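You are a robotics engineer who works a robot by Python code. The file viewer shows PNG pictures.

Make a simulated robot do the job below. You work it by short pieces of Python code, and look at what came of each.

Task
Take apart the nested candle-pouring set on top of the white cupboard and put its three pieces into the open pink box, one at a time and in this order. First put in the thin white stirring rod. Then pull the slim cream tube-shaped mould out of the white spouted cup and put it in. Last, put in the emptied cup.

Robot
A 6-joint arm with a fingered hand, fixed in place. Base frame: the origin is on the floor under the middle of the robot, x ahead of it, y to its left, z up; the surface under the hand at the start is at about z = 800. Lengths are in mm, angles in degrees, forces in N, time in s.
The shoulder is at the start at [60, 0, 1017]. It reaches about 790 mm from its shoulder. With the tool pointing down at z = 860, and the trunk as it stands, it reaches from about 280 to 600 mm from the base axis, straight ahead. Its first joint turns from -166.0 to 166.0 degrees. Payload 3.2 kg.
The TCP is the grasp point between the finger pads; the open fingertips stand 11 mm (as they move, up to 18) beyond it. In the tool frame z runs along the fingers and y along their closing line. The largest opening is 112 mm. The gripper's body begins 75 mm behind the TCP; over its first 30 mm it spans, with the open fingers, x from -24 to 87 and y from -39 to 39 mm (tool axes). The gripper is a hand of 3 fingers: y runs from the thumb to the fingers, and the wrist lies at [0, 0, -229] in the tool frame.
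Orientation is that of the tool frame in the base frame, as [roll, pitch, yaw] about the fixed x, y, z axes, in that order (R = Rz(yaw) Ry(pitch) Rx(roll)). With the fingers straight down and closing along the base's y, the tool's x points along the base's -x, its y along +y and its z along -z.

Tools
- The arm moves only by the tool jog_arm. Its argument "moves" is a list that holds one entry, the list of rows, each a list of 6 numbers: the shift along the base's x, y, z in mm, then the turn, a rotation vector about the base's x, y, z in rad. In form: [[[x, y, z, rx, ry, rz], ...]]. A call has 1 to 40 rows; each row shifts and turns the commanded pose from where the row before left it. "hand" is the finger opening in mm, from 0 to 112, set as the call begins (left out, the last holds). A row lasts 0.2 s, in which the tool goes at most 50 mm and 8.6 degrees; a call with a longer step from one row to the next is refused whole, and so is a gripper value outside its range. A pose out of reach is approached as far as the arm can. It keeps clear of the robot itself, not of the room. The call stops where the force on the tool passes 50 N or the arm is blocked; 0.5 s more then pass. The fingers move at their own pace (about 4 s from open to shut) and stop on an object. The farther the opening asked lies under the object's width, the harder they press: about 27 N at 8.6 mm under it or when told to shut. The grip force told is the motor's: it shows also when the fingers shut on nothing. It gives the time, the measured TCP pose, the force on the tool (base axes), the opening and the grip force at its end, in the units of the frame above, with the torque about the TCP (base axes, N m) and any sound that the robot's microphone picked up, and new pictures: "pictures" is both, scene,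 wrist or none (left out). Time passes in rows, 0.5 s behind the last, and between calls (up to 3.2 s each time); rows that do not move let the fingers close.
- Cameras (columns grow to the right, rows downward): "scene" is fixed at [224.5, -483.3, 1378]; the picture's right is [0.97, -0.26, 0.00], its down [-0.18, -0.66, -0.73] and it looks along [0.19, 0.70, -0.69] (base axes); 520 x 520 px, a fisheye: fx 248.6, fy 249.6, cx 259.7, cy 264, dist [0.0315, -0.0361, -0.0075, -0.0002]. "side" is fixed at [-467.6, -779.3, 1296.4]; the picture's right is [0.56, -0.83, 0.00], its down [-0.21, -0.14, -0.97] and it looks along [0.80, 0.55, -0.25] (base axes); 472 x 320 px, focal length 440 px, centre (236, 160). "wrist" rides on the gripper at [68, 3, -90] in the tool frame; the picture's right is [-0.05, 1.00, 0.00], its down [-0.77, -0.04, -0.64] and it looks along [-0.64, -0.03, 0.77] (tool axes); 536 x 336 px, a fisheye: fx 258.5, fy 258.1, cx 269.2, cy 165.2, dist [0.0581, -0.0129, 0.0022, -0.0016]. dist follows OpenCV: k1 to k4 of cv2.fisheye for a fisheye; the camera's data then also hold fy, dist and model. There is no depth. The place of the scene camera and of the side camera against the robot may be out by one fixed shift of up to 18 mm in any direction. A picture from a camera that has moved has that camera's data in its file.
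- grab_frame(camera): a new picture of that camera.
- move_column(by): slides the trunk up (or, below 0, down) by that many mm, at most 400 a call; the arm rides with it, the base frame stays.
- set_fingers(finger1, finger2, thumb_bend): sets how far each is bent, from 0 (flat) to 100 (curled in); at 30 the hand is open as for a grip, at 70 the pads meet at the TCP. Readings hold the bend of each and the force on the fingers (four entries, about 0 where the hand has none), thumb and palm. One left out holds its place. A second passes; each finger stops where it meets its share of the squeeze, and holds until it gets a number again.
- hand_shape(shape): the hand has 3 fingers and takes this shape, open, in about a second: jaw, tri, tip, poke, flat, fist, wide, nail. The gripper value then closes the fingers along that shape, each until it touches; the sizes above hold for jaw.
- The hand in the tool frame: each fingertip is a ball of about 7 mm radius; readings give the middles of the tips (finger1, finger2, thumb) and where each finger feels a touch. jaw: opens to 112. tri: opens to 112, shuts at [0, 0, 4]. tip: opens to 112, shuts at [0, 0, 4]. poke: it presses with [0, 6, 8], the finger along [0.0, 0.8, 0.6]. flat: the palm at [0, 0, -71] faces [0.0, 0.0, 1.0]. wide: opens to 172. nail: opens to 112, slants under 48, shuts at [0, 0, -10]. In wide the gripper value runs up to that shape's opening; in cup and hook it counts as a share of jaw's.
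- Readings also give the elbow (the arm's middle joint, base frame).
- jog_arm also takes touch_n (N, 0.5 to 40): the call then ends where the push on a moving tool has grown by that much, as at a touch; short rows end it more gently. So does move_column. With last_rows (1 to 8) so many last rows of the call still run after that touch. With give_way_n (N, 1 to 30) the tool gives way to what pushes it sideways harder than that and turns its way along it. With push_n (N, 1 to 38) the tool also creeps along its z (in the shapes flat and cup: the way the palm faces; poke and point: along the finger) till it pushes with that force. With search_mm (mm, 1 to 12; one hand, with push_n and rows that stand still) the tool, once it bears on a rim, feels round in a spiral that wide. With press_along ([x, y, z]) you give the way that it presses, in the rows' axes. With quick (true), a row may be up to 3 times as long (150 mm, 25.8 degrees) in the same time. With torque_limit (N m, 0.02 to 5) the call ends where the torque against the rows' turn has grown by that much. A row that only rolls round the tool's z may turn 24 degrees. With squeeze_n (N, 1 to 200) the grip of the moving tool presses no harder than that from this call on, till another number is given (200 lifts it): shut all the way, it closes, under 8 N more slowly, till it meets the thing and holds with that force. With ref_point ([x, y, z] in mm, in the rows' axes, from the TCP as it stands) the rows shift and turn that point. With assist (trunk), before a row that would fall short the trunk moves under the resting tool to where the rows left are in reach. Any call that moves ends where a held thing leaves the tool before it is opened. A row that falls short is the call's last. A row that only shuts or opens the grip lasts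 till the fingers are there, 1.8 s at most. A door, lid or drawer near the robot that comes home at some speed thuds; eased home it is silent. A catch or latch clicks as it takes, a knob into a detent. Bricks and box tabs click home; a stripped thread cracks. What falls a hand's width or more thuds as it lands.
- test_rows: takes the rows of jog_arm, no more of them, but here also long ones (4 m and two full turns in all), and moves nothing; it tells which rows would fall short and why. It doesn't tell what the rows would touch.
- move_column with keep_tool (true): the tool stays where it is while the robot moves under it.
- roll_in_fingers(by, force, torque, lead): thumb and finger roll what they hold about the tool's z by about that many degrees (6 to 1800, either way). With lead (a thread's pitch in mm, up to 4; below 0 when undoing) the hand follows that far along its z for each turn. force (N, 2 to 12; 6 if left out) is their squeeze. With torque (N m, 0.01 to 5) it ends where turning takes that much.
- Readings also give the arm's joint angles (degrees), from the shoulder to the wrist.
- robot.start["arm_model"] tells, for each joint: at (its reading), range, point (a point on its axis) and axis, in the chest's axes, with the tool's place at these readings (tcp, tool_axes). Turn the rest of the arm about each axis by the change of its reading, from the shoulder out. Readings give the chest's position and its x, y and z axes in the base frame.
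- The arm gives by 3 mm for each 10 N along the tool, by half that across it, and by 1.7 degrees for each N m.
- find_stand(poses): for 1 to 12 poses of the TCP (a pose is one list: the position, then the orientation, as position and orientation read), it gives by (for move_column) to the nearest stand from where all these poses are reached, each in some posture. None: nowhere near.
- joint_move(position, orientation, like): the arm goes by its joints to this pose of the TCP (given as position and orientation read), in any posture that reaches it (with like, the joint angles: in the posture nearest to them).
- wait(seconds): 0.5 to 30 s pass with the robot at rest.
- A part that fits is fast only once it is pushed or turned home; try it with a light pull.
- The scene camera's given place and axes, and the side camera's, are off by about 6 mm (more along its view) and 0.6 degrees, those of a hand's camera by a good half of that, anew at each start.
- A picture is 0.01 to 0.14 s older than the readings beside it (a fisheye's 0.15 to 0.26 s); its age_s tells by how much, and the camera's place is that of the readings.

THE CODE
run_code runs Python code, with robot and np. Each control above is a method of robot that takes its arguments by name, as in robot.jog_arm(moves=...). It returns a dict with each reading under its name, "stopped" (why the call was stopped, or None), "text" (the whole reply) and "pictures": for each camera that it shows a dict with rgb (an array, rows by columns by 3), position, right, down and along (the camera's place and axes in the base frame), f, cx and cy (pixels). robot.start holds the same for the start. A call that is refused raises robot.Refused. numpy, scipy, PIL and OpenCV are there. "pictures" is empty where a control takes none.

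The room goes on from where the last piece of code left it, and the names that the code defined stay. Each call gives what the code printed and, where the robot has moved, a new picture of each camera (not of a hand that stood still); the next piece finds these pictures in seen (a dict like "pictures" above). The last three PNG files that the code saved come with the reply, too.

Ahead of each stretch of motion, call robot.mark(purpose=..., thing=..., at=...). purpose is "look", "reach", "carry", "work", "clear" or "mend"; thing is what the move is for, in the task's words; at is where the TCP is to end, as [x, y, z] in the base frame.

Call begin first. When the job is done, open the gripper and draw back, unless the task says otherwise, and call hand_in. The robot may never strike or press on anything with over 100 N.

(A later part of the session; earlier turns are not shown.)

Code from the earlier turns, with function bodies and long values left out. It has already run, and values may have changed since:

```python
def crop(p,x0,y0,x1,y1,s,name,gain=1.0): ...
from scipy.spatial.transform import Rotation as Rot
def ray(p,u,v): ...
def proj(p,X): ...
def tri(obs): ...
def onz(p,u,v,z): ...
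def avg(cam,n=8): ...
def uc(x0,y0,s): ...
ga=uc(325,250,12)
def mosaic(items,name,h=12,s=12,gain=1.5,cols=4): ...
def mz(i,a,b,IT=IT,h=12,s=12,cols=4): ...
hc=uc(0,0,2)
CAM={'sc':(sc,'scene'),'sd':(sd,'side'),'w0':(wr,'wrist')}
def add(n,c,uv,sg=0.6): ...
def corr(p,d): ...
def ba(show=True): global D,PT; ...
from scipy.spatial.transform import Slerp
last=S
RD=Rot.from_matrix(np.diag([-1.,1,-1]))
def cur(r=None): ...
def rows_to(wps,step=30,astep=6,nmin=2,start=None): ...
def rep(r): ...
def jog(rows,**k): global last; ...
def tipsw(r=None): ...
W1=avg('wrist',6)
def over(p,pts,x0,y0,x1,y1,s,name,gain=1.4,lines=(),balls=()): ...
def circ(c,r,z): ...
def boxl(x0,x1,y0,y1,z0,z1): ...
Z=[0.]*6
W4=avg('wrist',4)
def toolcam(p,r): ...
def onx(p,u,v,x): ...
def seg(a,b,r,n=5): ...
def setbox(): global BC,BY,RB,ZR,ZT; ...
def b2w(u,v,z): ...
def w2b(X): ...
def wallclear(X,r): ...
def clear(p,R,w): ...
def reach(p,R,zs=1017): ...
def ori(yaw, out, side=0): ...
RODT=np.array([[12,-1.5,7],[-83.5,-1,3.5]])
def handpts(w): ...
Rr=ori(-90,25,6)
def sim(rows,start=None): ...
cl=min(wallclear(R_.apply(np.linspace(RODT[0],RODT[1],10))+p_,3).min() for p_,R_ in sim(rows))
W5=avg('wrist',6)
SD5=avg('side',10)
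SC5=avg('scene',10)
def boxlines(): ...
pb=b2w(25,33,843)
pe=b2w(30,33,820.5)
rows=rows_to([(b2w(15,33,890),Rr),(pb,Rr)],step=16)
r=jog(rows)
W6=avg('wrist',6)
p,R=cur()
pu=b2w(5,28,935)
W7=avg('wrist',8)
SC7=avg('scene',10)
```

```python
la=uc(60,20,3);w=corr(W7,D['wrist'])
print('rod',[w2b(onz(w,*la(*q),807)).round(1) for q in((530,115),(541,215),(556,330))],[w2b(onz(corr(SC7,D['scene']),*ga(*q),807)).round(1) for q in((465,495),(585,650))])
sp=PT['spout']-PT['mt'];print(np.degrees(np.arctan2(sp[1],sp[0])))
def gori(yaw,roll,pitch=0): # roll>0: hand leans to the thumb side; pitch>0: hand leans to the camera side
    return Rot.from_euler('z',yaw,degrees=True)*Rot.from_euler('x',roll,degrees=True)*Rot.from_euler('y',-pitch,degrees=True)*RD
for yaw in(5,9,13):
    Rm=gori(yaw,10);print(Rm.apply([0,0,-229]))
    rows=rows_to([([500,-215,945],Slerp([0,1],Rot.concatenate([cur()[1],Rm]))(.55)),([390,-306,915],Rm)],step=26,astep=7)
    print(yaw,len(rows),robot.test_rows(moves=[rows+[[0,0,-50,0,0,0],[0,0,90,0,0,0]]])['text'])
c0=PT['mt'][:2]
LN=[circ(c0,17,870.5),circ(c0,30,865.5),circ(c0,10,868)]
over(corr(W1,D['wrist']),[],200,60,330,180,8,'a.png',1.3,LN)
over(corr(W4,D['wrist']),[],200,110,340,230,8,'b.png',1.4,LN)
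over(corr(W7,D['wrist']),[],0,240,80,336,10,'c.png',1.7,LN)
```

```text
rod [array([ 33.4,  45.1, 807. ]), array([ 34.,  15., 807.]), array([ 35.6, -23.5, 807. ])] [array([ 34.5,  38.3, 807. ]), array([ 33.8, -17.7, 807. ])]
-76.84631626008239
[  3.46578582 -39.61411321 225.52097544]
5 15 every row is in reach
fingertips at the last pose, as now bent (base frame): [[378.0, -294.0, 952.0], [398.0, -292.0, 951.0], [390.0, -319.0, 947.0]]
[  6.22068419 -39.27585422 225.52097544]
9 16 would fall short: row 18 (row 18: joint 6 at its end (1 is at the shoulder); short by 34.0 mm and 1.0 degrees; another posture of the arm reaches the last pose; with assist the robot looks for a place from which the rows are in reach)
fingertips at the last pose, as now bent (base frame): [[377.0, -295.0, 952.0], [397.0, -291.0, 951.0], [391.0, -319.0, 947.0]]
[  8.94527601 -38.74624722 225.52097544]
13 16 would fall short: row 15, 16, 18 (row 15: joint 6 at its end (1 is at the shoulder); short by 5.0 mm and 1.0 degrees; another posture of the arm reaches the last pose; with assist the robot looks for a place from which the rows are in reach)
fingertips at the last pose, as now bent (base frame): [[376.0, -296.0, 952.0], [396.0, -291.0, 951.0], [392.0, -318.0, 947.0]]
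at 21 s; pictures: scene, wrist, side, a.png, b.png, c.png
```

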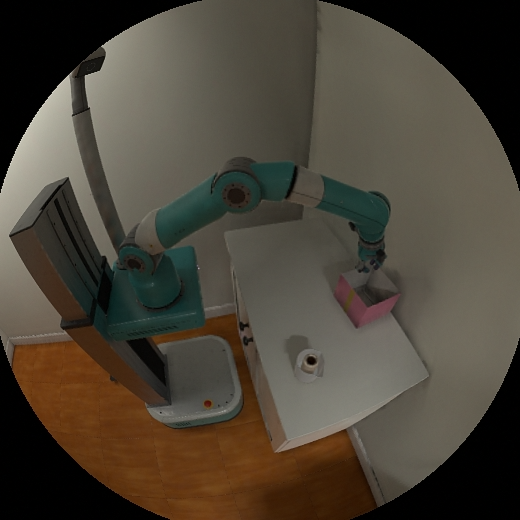

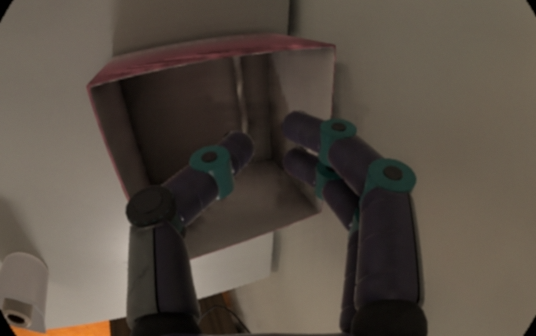

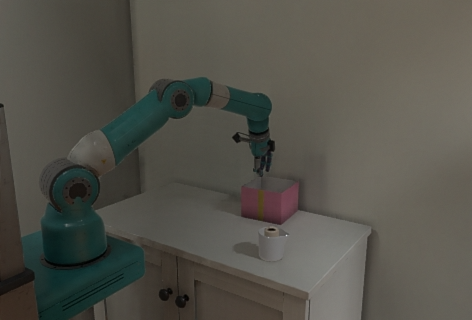

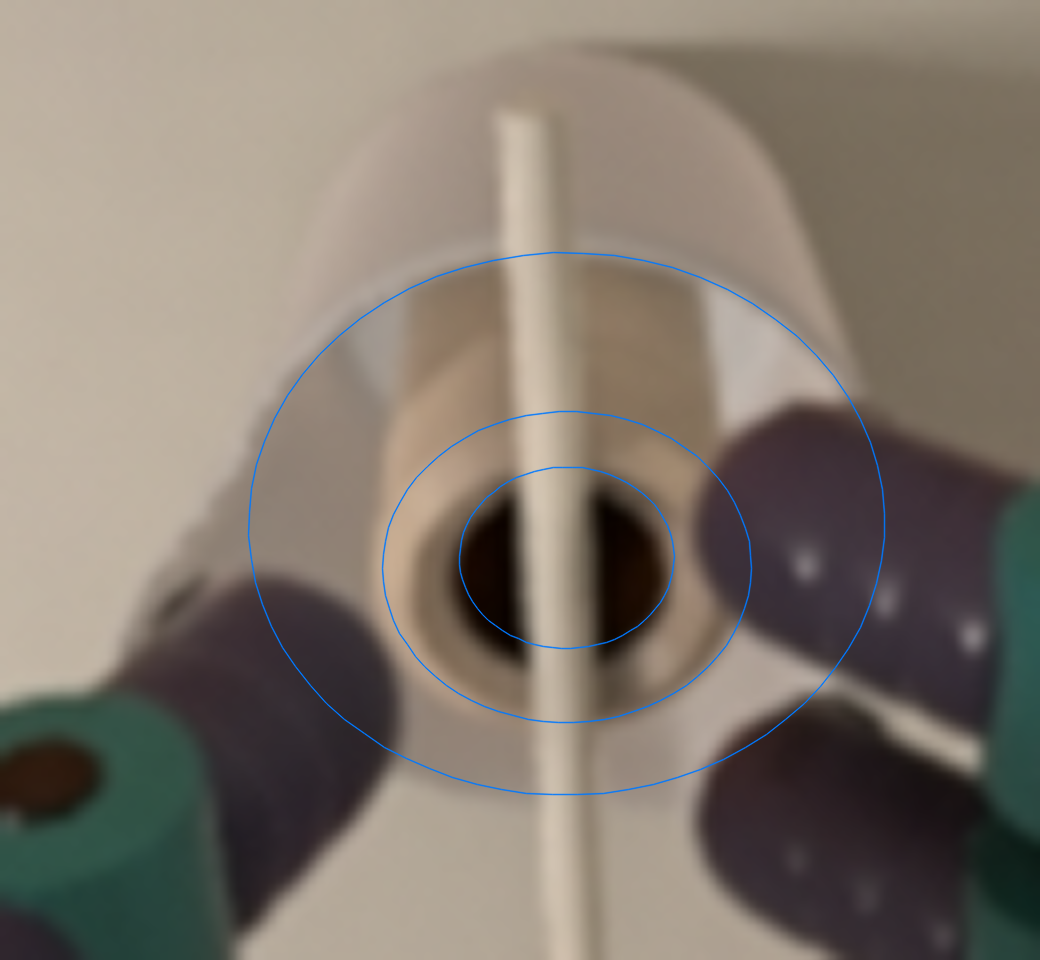

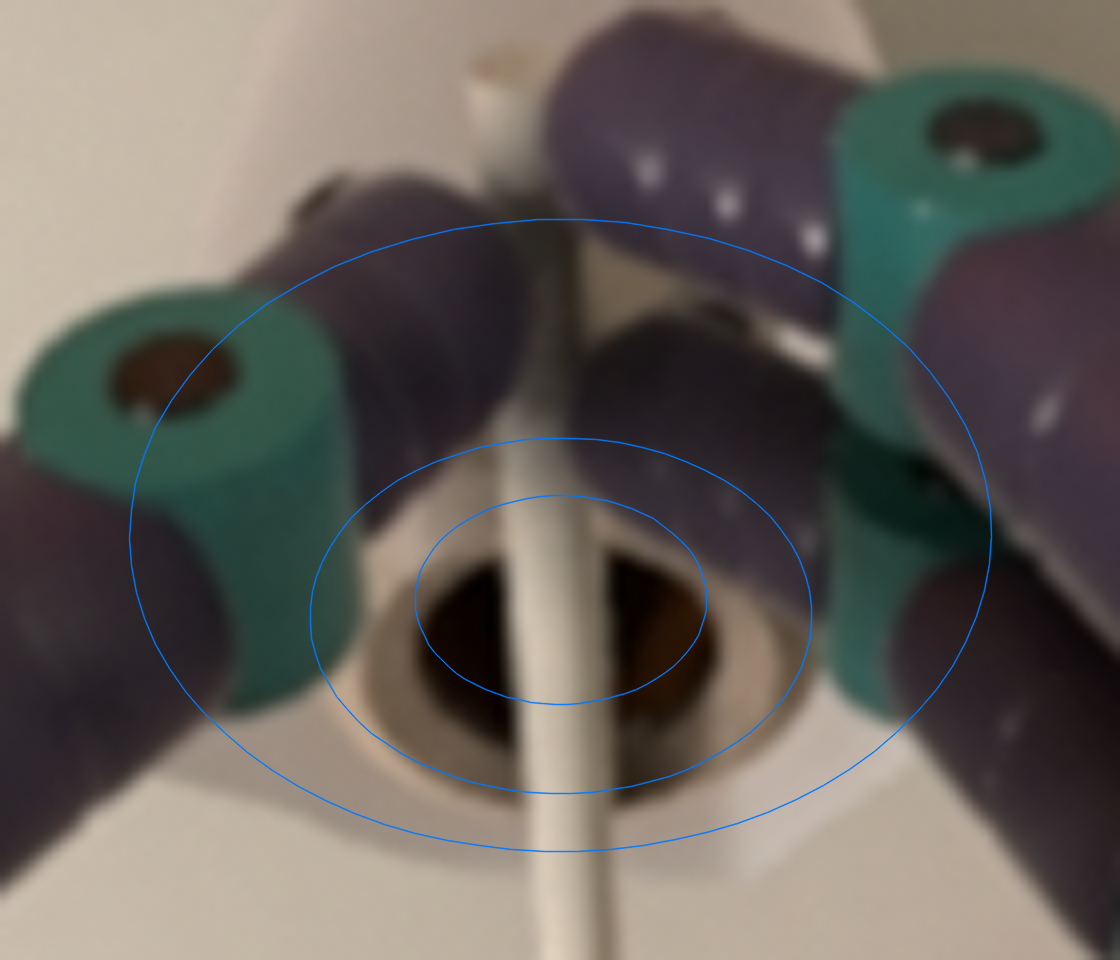

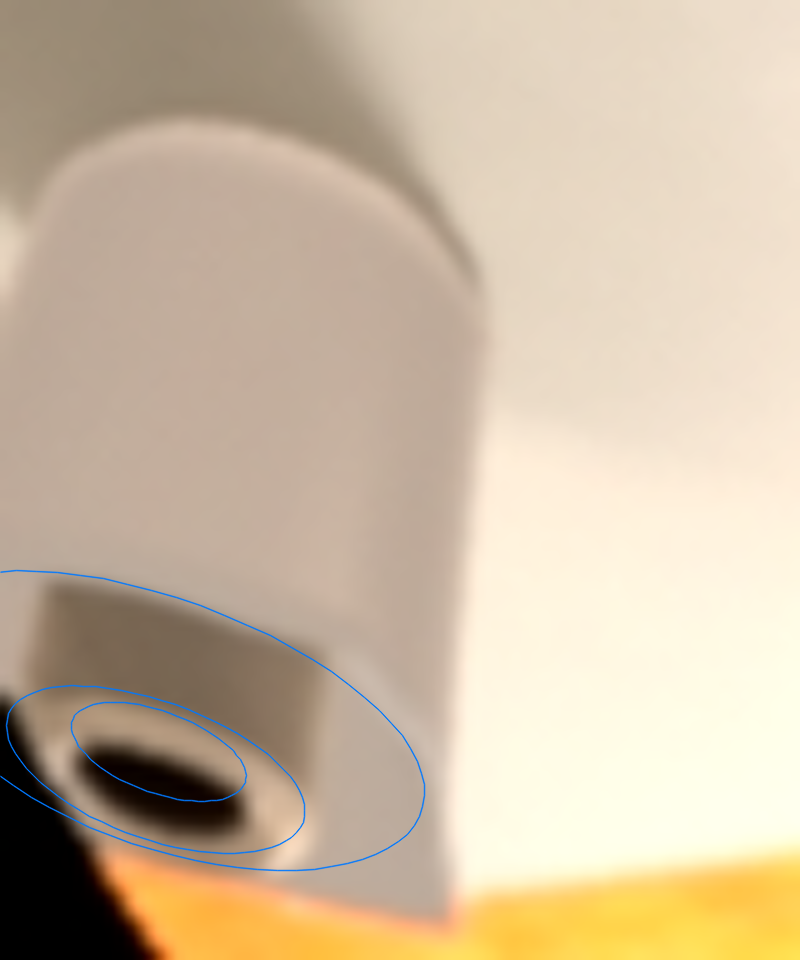

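```python
Rm=gori(4,9)
robot.mark(purpose='reach',thing='slim cream tube-shaped mould',at=[389,-307,866])
rows=rows_to([([500,-215,942],Slerp([0,1],Rot.concatenate([cur()[1],Rm]))(.55)),([395,-301,915],Rm),([389.3,-306,893],Rm,14)],step=28,astep=7)
print(robot.test_rows(moves=[rows])['text'],min(clear(p_,R_,30)[0] for p_,R_ in sim(rows)))
jog(rows,hand=42)
W8=avg('wrist',8);L8=last;SD8=avg('side',10);SC8=avg('scene',6)
LN=[circ(c0,17,870.5),circ(c0,30,865.5),circ(c0,10,872.5)]
over(corr(W8,D['wrist']),[],180,50,360,210,6,'a.png',1.4,LN,tipsw())
over(corr(SD8,D['side']),[],235,190,305,270,12,'b.png',1.7,LN,tipsw())
```

```text
every row is in reach
fingertips at the last pose, as now bent (base frame): [[377.0, -294.0, 890.0], [397.0, -292.0, 889.0], [389.0, -319.0, 886.0]] 23.9
{'t': 24.6, 'stopped': None, 'position': [388.3, -305.2, 893.6], 'orientation': [171.2, -0.2, -176.4], 'wrist_force': [0.8, 0.8, -0.2], 'gripper_width': 40.7, 'grasp_force': 0.0, 'finger forces': [0.1, 0.0, 0.0, 0.0, 0.0, 0.1], 'fingertips': [[9.3, 27.1, 4.6], [-9.1, 28.1, 4.7], [-0.4, -28.9, 4.4]], 'joint angles': [45.8, 43.3, 0.0, 74.1, -17.7, 82.4, -165.6]}
at 25 s; pictures: scene, wrist, side, a.png, b.png
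```

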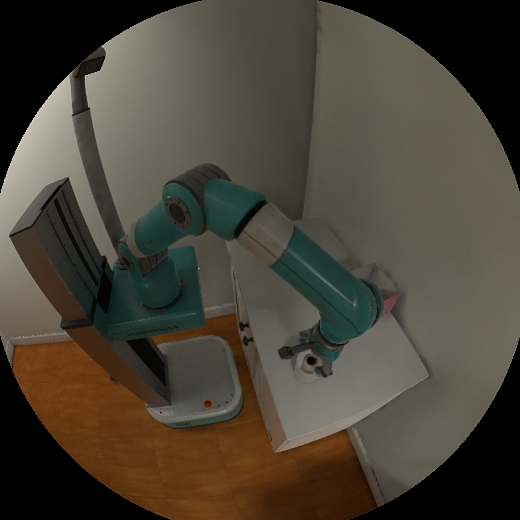

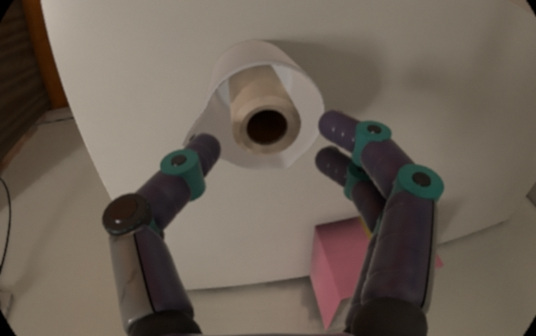

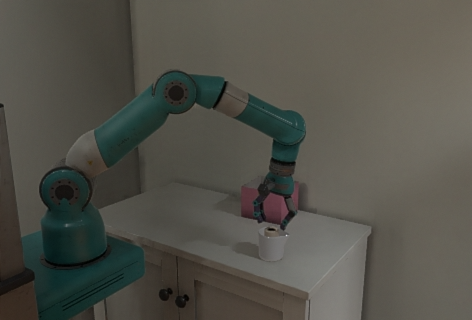

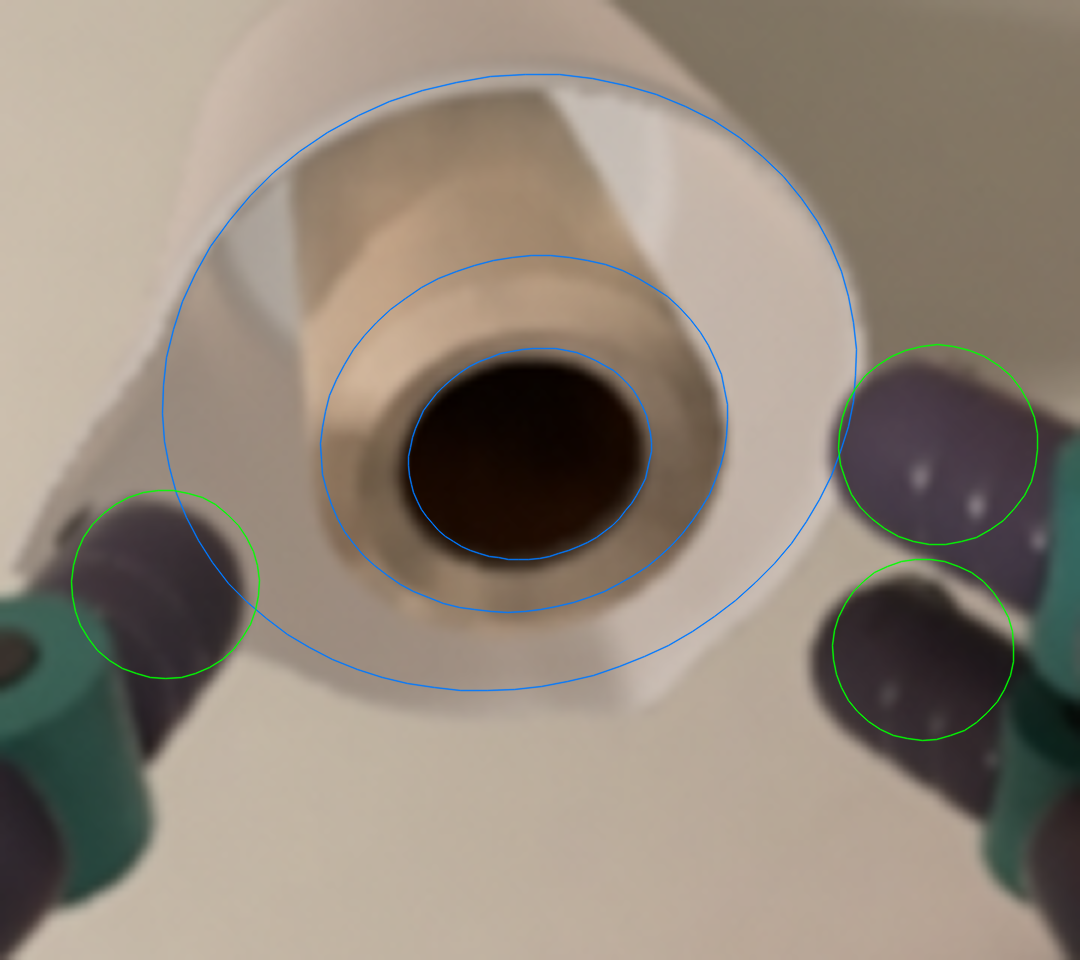

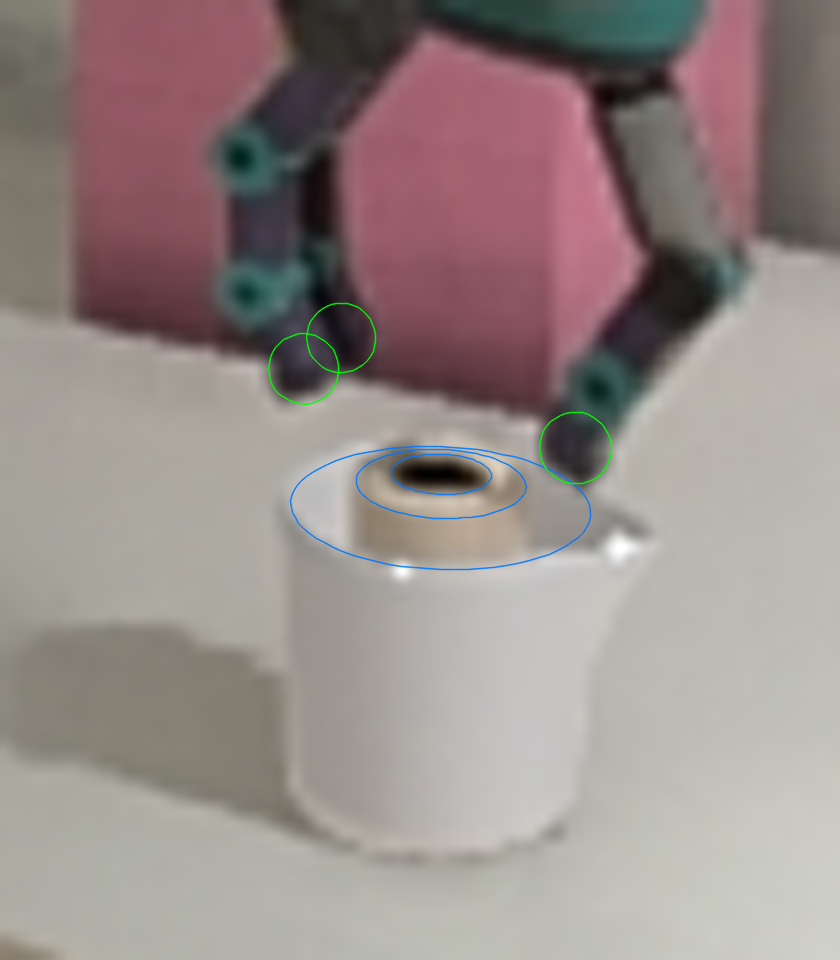

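```python
ax=np.array([389.5,-304.1]);yv=np.array([-np.sin(np.radians(4)),np.cos(np.radians(4))])
def mp(yf,zf):return np.r_[ax+(yf-23.4)*yv,zf+.85]
Rm=cur()[1]
jog(rows_to([(mp(21.5,877),Rm)],step=5),hand=36,touch_n=2.5)
W9=avg('wrist',8);L9=last;SD9=avg('side',10)
LN=[circ(ax,17.5,869.7),circ(ax,30,866),circ(ax,10,873)]
over(corr(W9,D['wrist']),[],180,60,360,220,6,'a.png',1.4,LN,tipsw())
over(corr(SD9,D['side']),[],235,190,305,270,12,'b.png',1.7)
```

```text
{'t': 26.3, 'stopped': "stopped in row 6: the force on the tool changed by as much as was asked; the commanded pose now lies on the row's line, as far along as the tool got", 'position': [387.4, -307.5, 879.6], 'orientation': [171.2, -0.1, -176.4], 'wrist_force': [0.8, 0.2, -0.1], 'gripper_width': 35.3, 'grasp_force': 0.0, 'finger forces': [0.0, 0.1, 0.0, 0.1, 0.5, 0.1], 'fingertips': [[9.6, 25.1, 3.5], [-9.7, 23.8, 5.3], [0.4, -25.3, 3.4]], 'joint angles': [45.9, 44.4, 0.0, 75.0, -16.7, 79.9, -165.0]}
  > touch: [-, -, [-2.8, -27.3, 12.3]]
  > stopped in row 6: the force on the tool changed by as much as was asked; the commanded pose now lies on the row's line, as far along as the tool got
at 26 s; pictures: scene, wrist, side, a.png, b.png
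```

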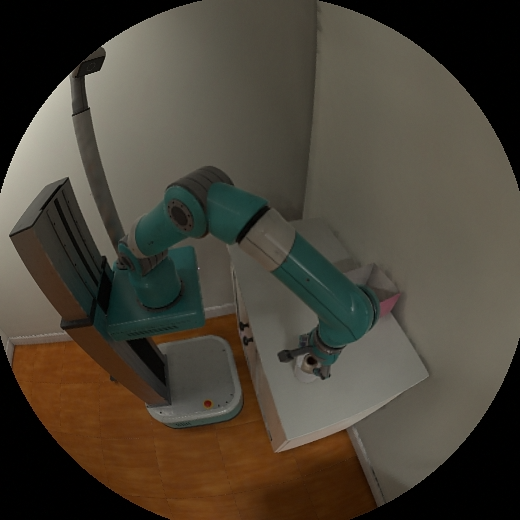

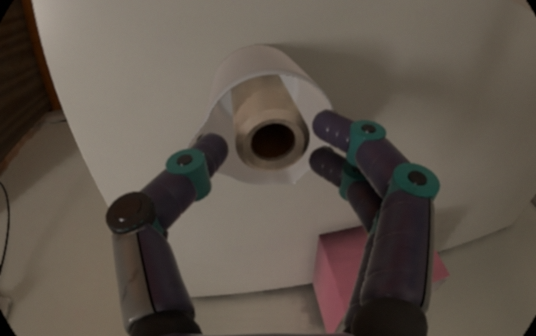

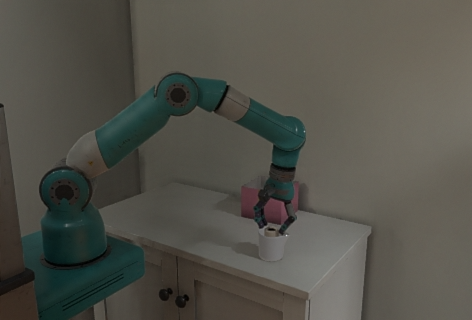

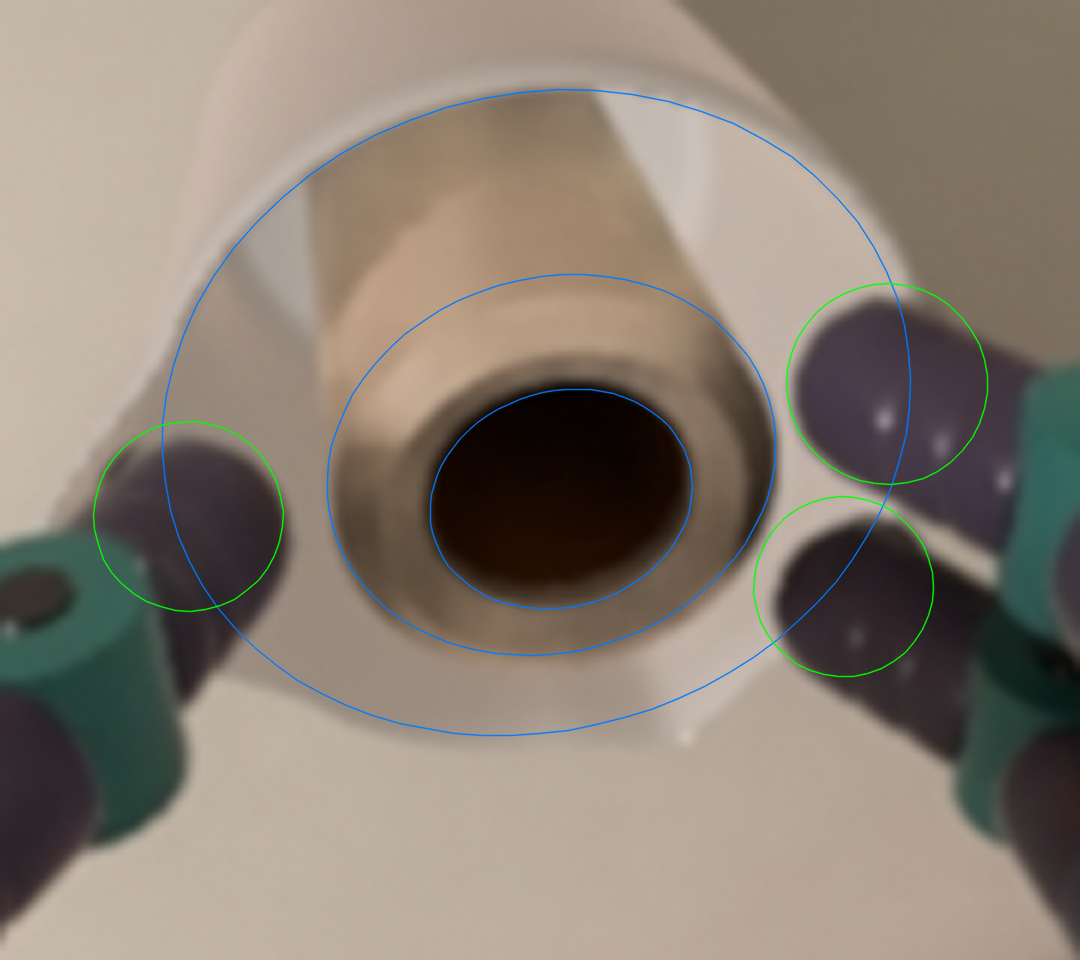

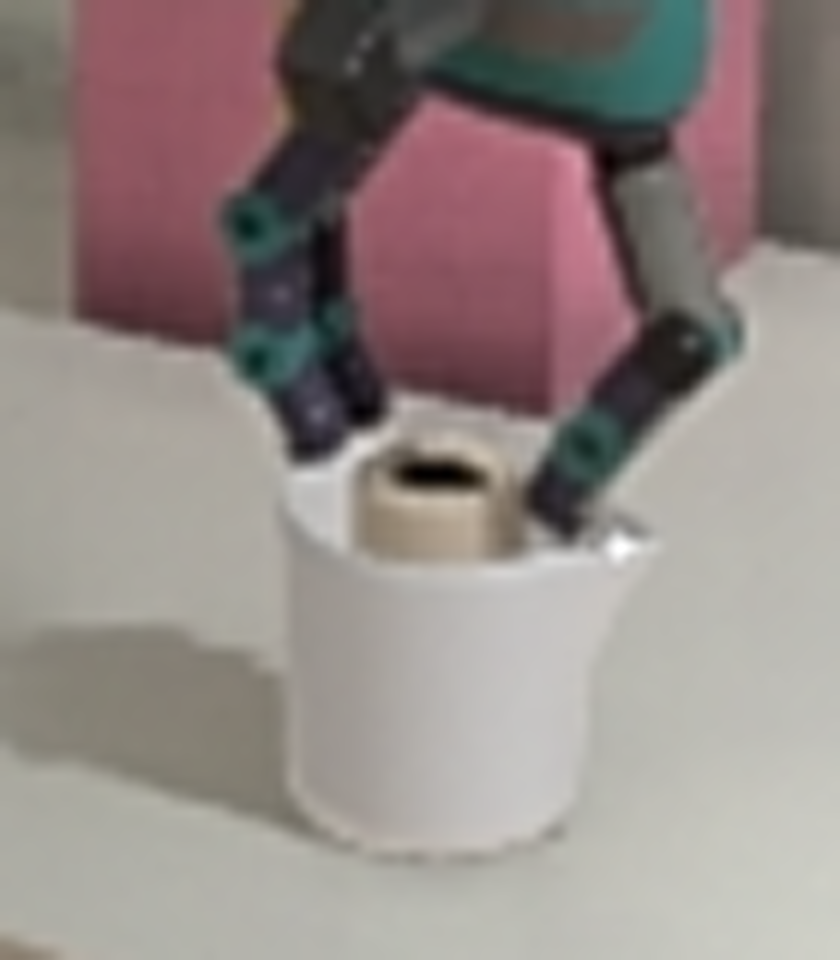

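```python
Rm=gori(3.6,0)
ax=np.array([389.3,-304.0])
robot.mark(purpose='reach',thing='slim cream tube-shaped mould',at=[389.4,-305.7,872])
jog(rows_to([(np.r_[ax-1.6*yv,880],Rm)],step=5,astep=3),hand=32.8)
W10=avg('wrist',8);L10=last;SD10=avg('side',10)
LN=[circ(ax,17.5,869.7),circ(ax,30,866),circ(ax,10,873)]
over(corr(W10,D['wrist']),[],180,60,360,220,6,'a.png',1.4,LN,tipsw())
over(corr(SD10,D['side']),[],235,190,305,270,12,'b.png',1.7)
```

```text
{'t': 27.6, 'stopped': None, 'position': [390.6, -304.3, 879.1], 'orientation': [179.4, -0.3, -176.3], 'wrist_force': [0.3, -0.4, -0.9], 'gripper_width': 33.1, 'grasp_force': 0.1, 'finger forces': [0.0, 0.0, 0.0, 0.1, 0.1, 0.0], 'fingertips': [[10.5, 23.6, 4.2], [-10.2, 23.7, 4.0], [0.2, -22.9, 3.0]], 'joint angles': [42.7, 39.5, 0.0, 83.7, -18.2, 67.2, -154.8]}
at 28 s; pictures: scene, wrist, side, a.png, b.png
```

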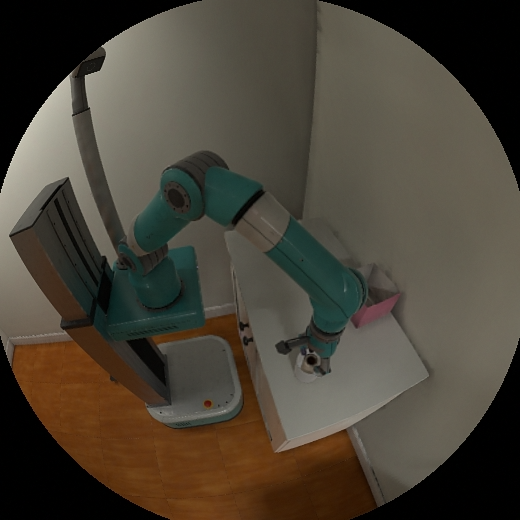

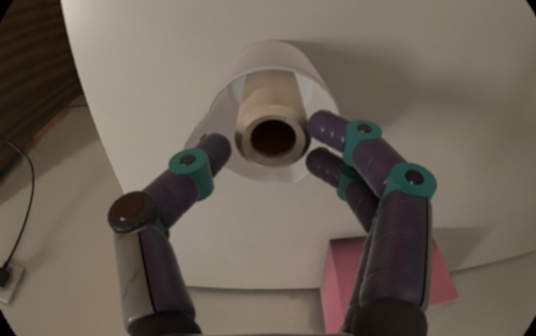

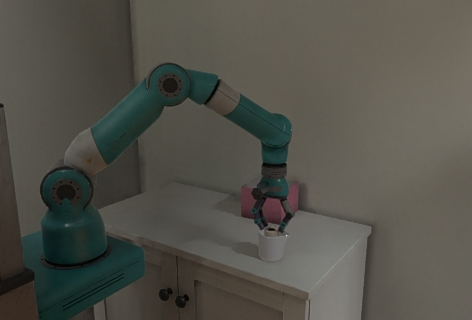

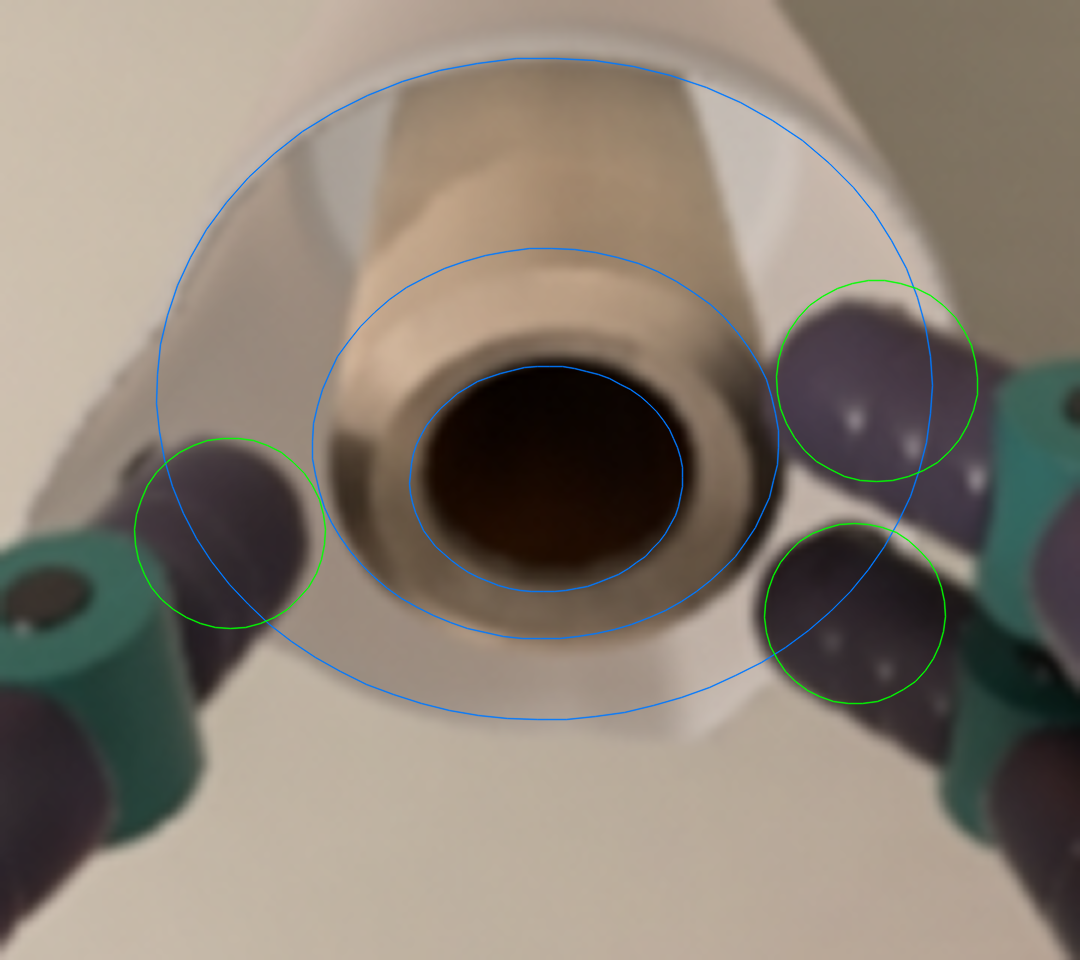

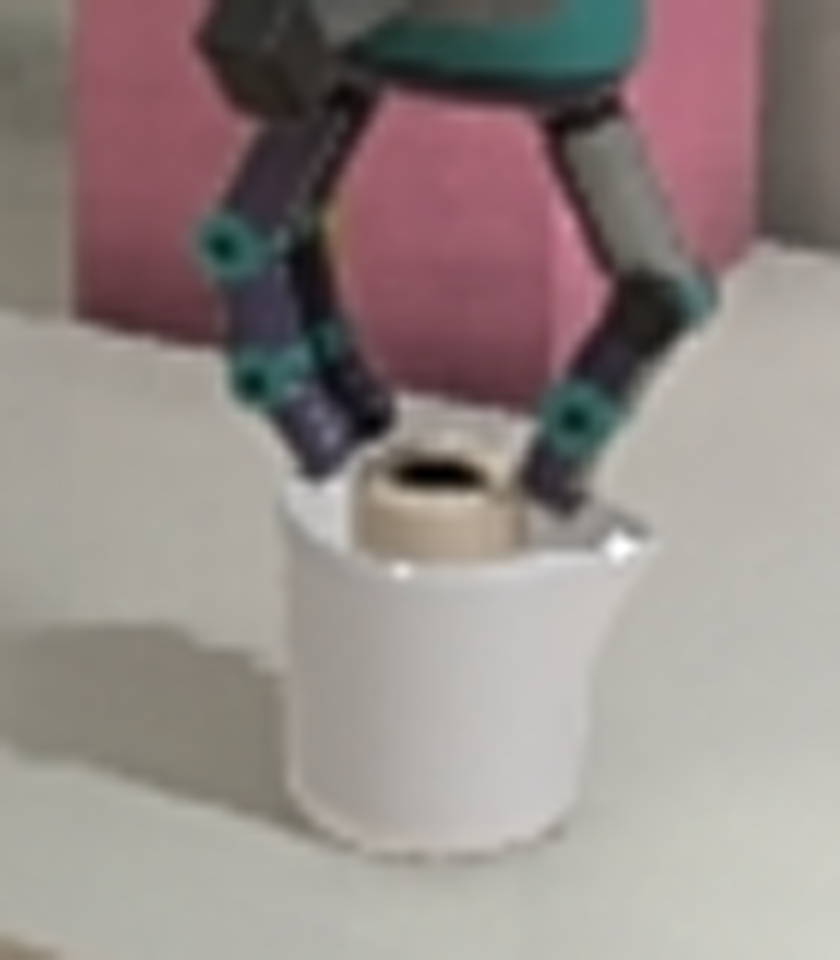

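```python
jog([[-.1,0,-1.5,0,0,0]]*2+[[0,0,-1.1,0,0,0]]*7,touch_n=3)
def touches(r=None):
    r=r or last;p,R=cur(r)
    for t in r.get('touch') or []:
        if t is not None and not isinstance(t,str):
            X=R.apply(t)+p;print('touch',X.round(1),'radial',np.linalg.norm(X[:2]-ax).round(1))
touches()
W11=avg('wrist',6);SD11=avg('side',8)
over(corr(W11,D['wrist']),[],180,70,360,230,6,'a.png',1.4,LN)
over(corr(SD11,D['side']),[],235,190,305,270,12,'b.png',1.7)
```

```text
{'t': 29.4, 'stopped': "stopped in row 6: the force on the tool changed by as much as was asked; the commanded pose now lies on the row's line, as far along as the tool got", 'position': [391.4, -305.0, 876.0], 'orientation': [179.7, -0.2, -176.3], 'wrist_force': [-0.9, -0.7, 0.9], 'gripper_width': 33.7, 'grasp_force': 0.1, 'finger forces': [0.1, 0.1, 0.0, 0.0, 0.7, 0.1], 'fingertips': [[10.5, 23.6, 4.2], [-10.2, 23.7, 4.0], [0.2, -22.9, 3.0]], 'joint angles': [42.8, 39.9, 0.0, 84.0, -18.0, 66.2, -154.5]}
  > touch: [-, -, [0.2, -26.6, 11.8]]
  > stopped in row 6: the force on the tool changed by as much as was asked; the commanded pose now lies on the row's line, as far along as the tool got
touch [ 392.9 -331.5  864.1] radial 27.7
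at 29 s; pictures: scene, wrist, side, a.png, b.png
```

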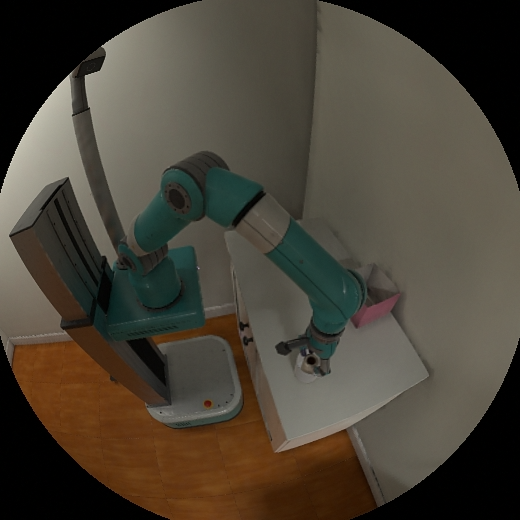

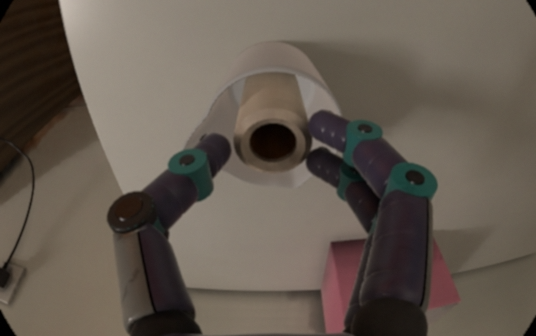

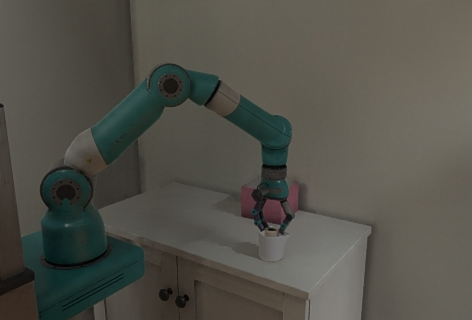

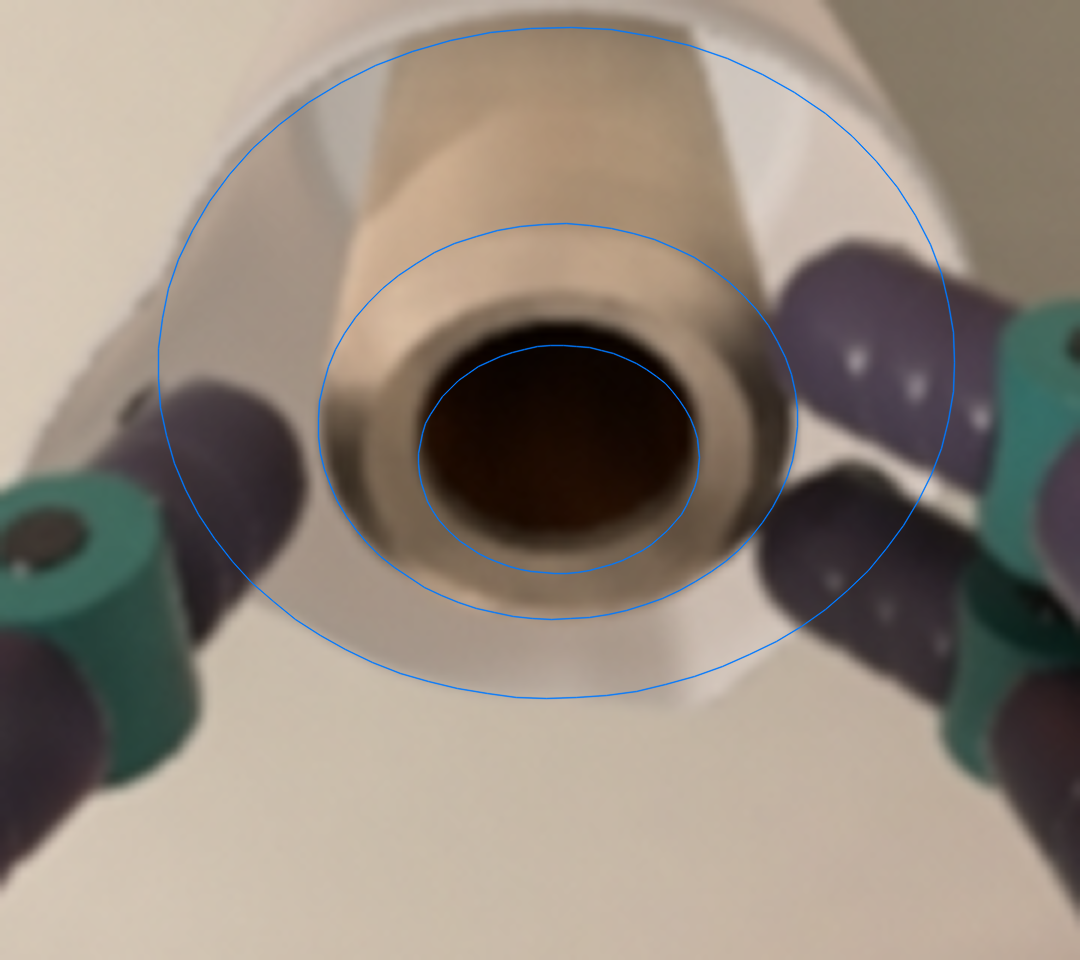

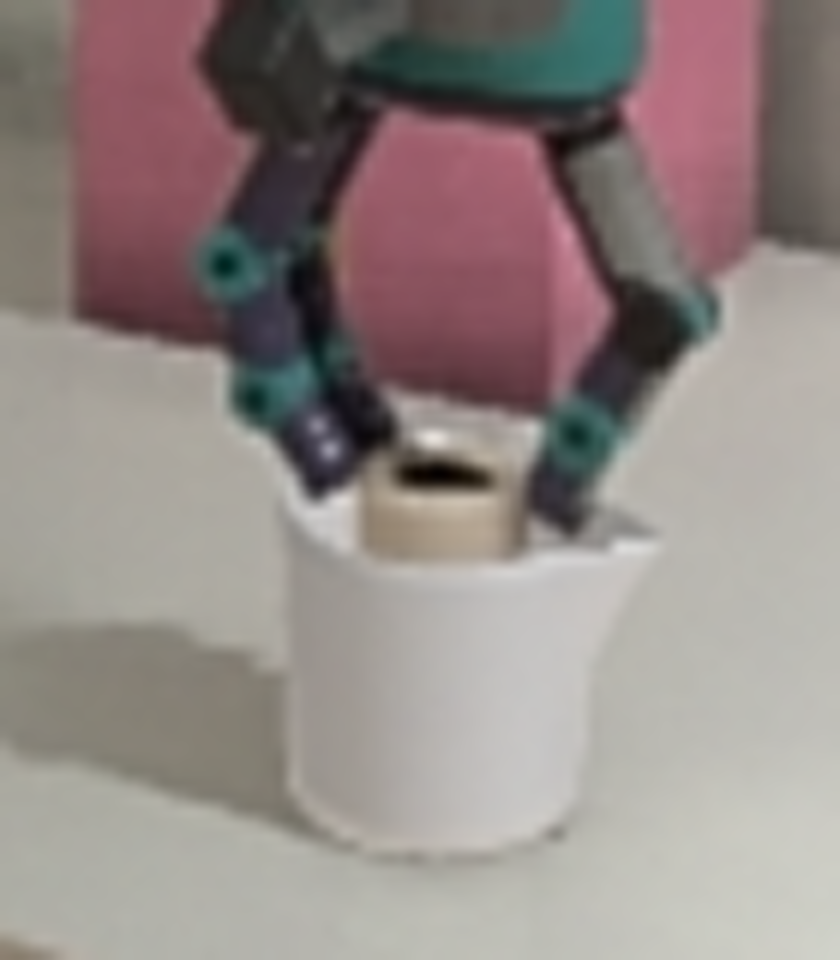

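```python
jog([[-.2,.5,0,0,0,0],[-.2,.5,0,0,0,0],Z,Z],hand=0,squeeze_n=2)
touches()
W11=avg('wrist',6);SD11=avg('side',8)
over(corr(W11,D['wrist']),[],180,70,360,230,6,'a.png',1.4,LN)
over(corr(SD11,D['side']),[],235,190,305,270,12,'b.png',1.7)
```

```text
{'t': 30.6, 'stopped': None, 'position': [392.3, -304.2, 875.6], 'orientation': [179.7, -0.2, -176.3], 'wrist_force': [-0.6, -0.3, 1.9], 'gripper_width': 30.1, 'grasp_force': 2.5, 'finger forces': [1.2, 0.7, 0.0, 0.0, 2.0, 0.1], 'fingertips': [[9.7, 21.3, 3.6], [-9.5, 20.1, 4.2], [-0.1, -21.5, 2.9]], 'joint angles': [42.5, 39.9, 0.0, 84.1, -18.0, 66.2, -154.3]}
  > touch: [[7.2, 16.7, 6.6], [-7.7, 16.2, 5.7], [1.8, -18.0, 4.6]]
touch [ 384.  -288.   869.1] radial 16.9
touch [ 398.9 -287.5  870. ] radial 19.1
touch [ 391.6 -322.3  870.9] radial 18.4
at 31 s; pictures: scene, wrist, side, a.png, b.png
```

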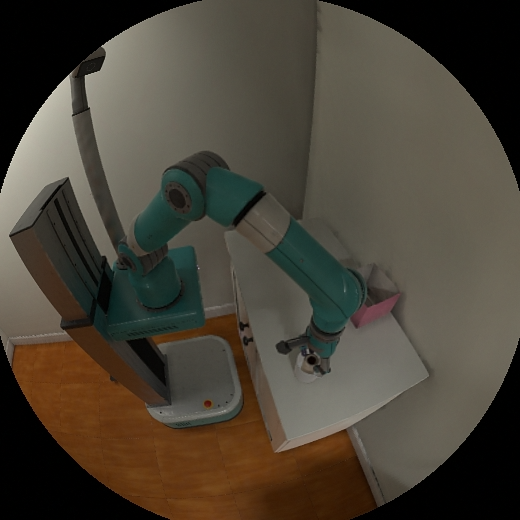

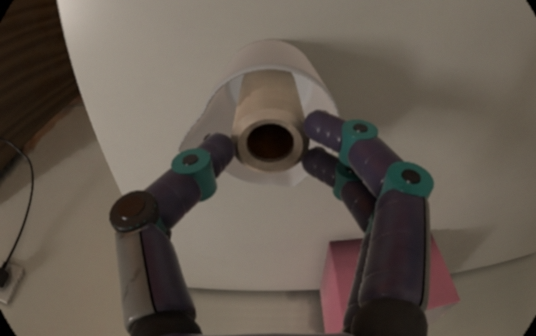

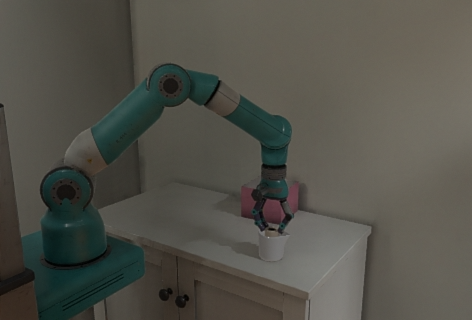

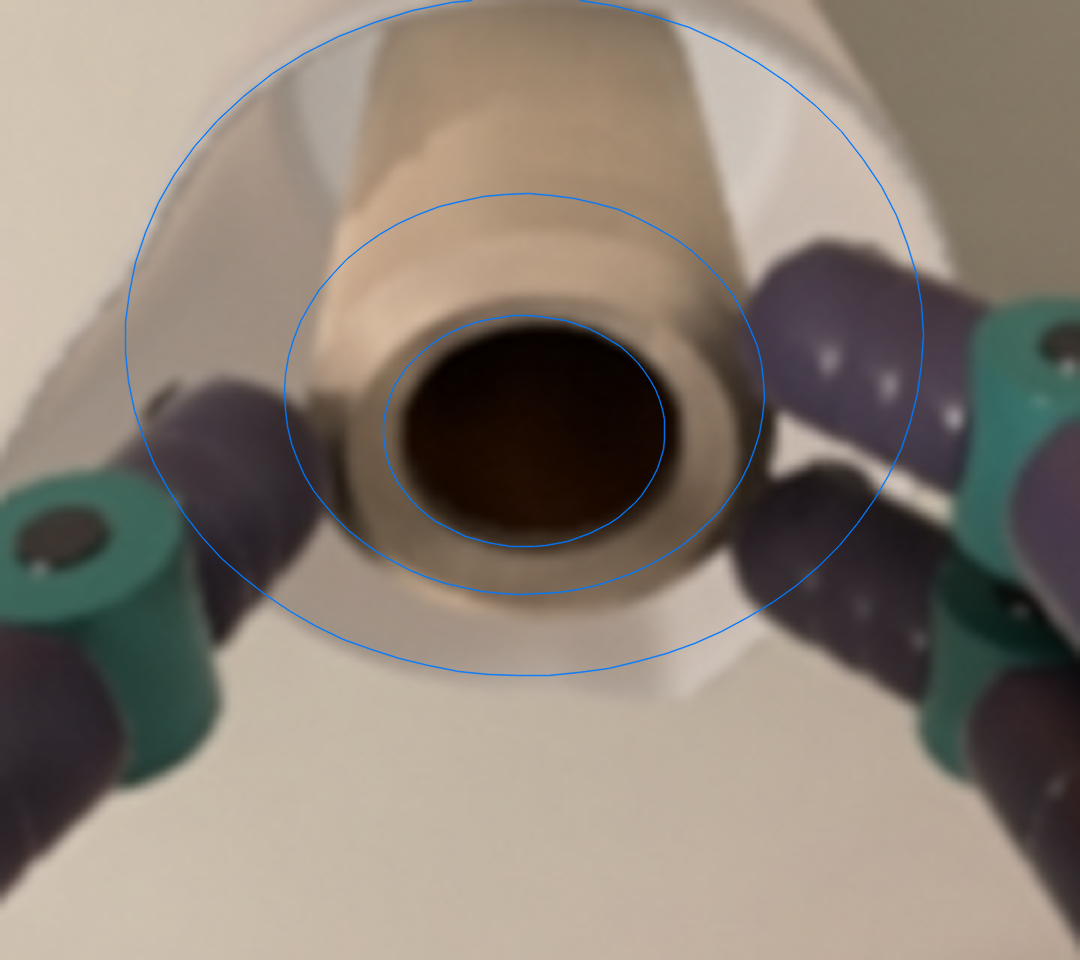

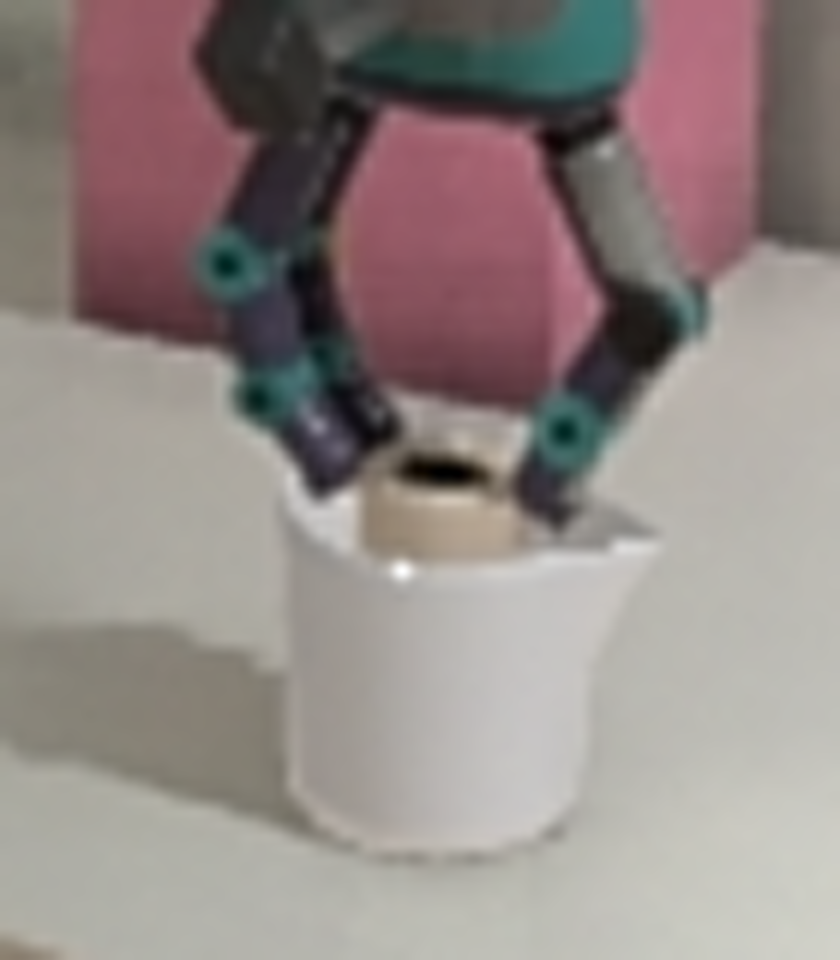

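```python
jog([[0,0,-.9,0,0,0]]*5+[Z],squeeze_n=1,touch_n=6)
touches()
W12=avg('wrist',6);SD12=avg('side',8)
over(corr(W12,D['wrist']),[],180,70,360,230,6,'a.png',1.4)
over(corr(SD12,D['side']),[],235,190,305,270,12,'b.png',1.7)
```

```text
{'t': 32.0, 'stopped': None, 'position': [388.7, -303.7, 872.0], 'orientation': [179.7, -0.2, -176.5], 'wrist_force': [-0.9, 0.4, 5.4], 'gripper_width': 31.1, 'grasp_force': 1.1, 'finger forces': [2.0, 0.5, 0.0, 0.0, 2.7, 0.0], 'fingertips': [[9.7, 21.3, 3.6], [-10.2, 22.6, 3.2], [-0.7, -23.1, 3.2]], 'joint angles': [42.7, 39.8, 0.0, 84.9, -17.6, 65.1, -154.1]}
  > touch: [[9.8, 20.8, 5.7], [-8.2, 16.9, 4.1], [-0.4, -19.5, 5.1]]
touch [ 377.6 -283.5  866.4] radial 23.6
touch [ 395.8 -286.3  868. ] radial 18.9
touch [ 390.3 -323.1  866.8] radial 19.1
at 32 s; pictures: scene, wrist, side, a.png, b.png
```

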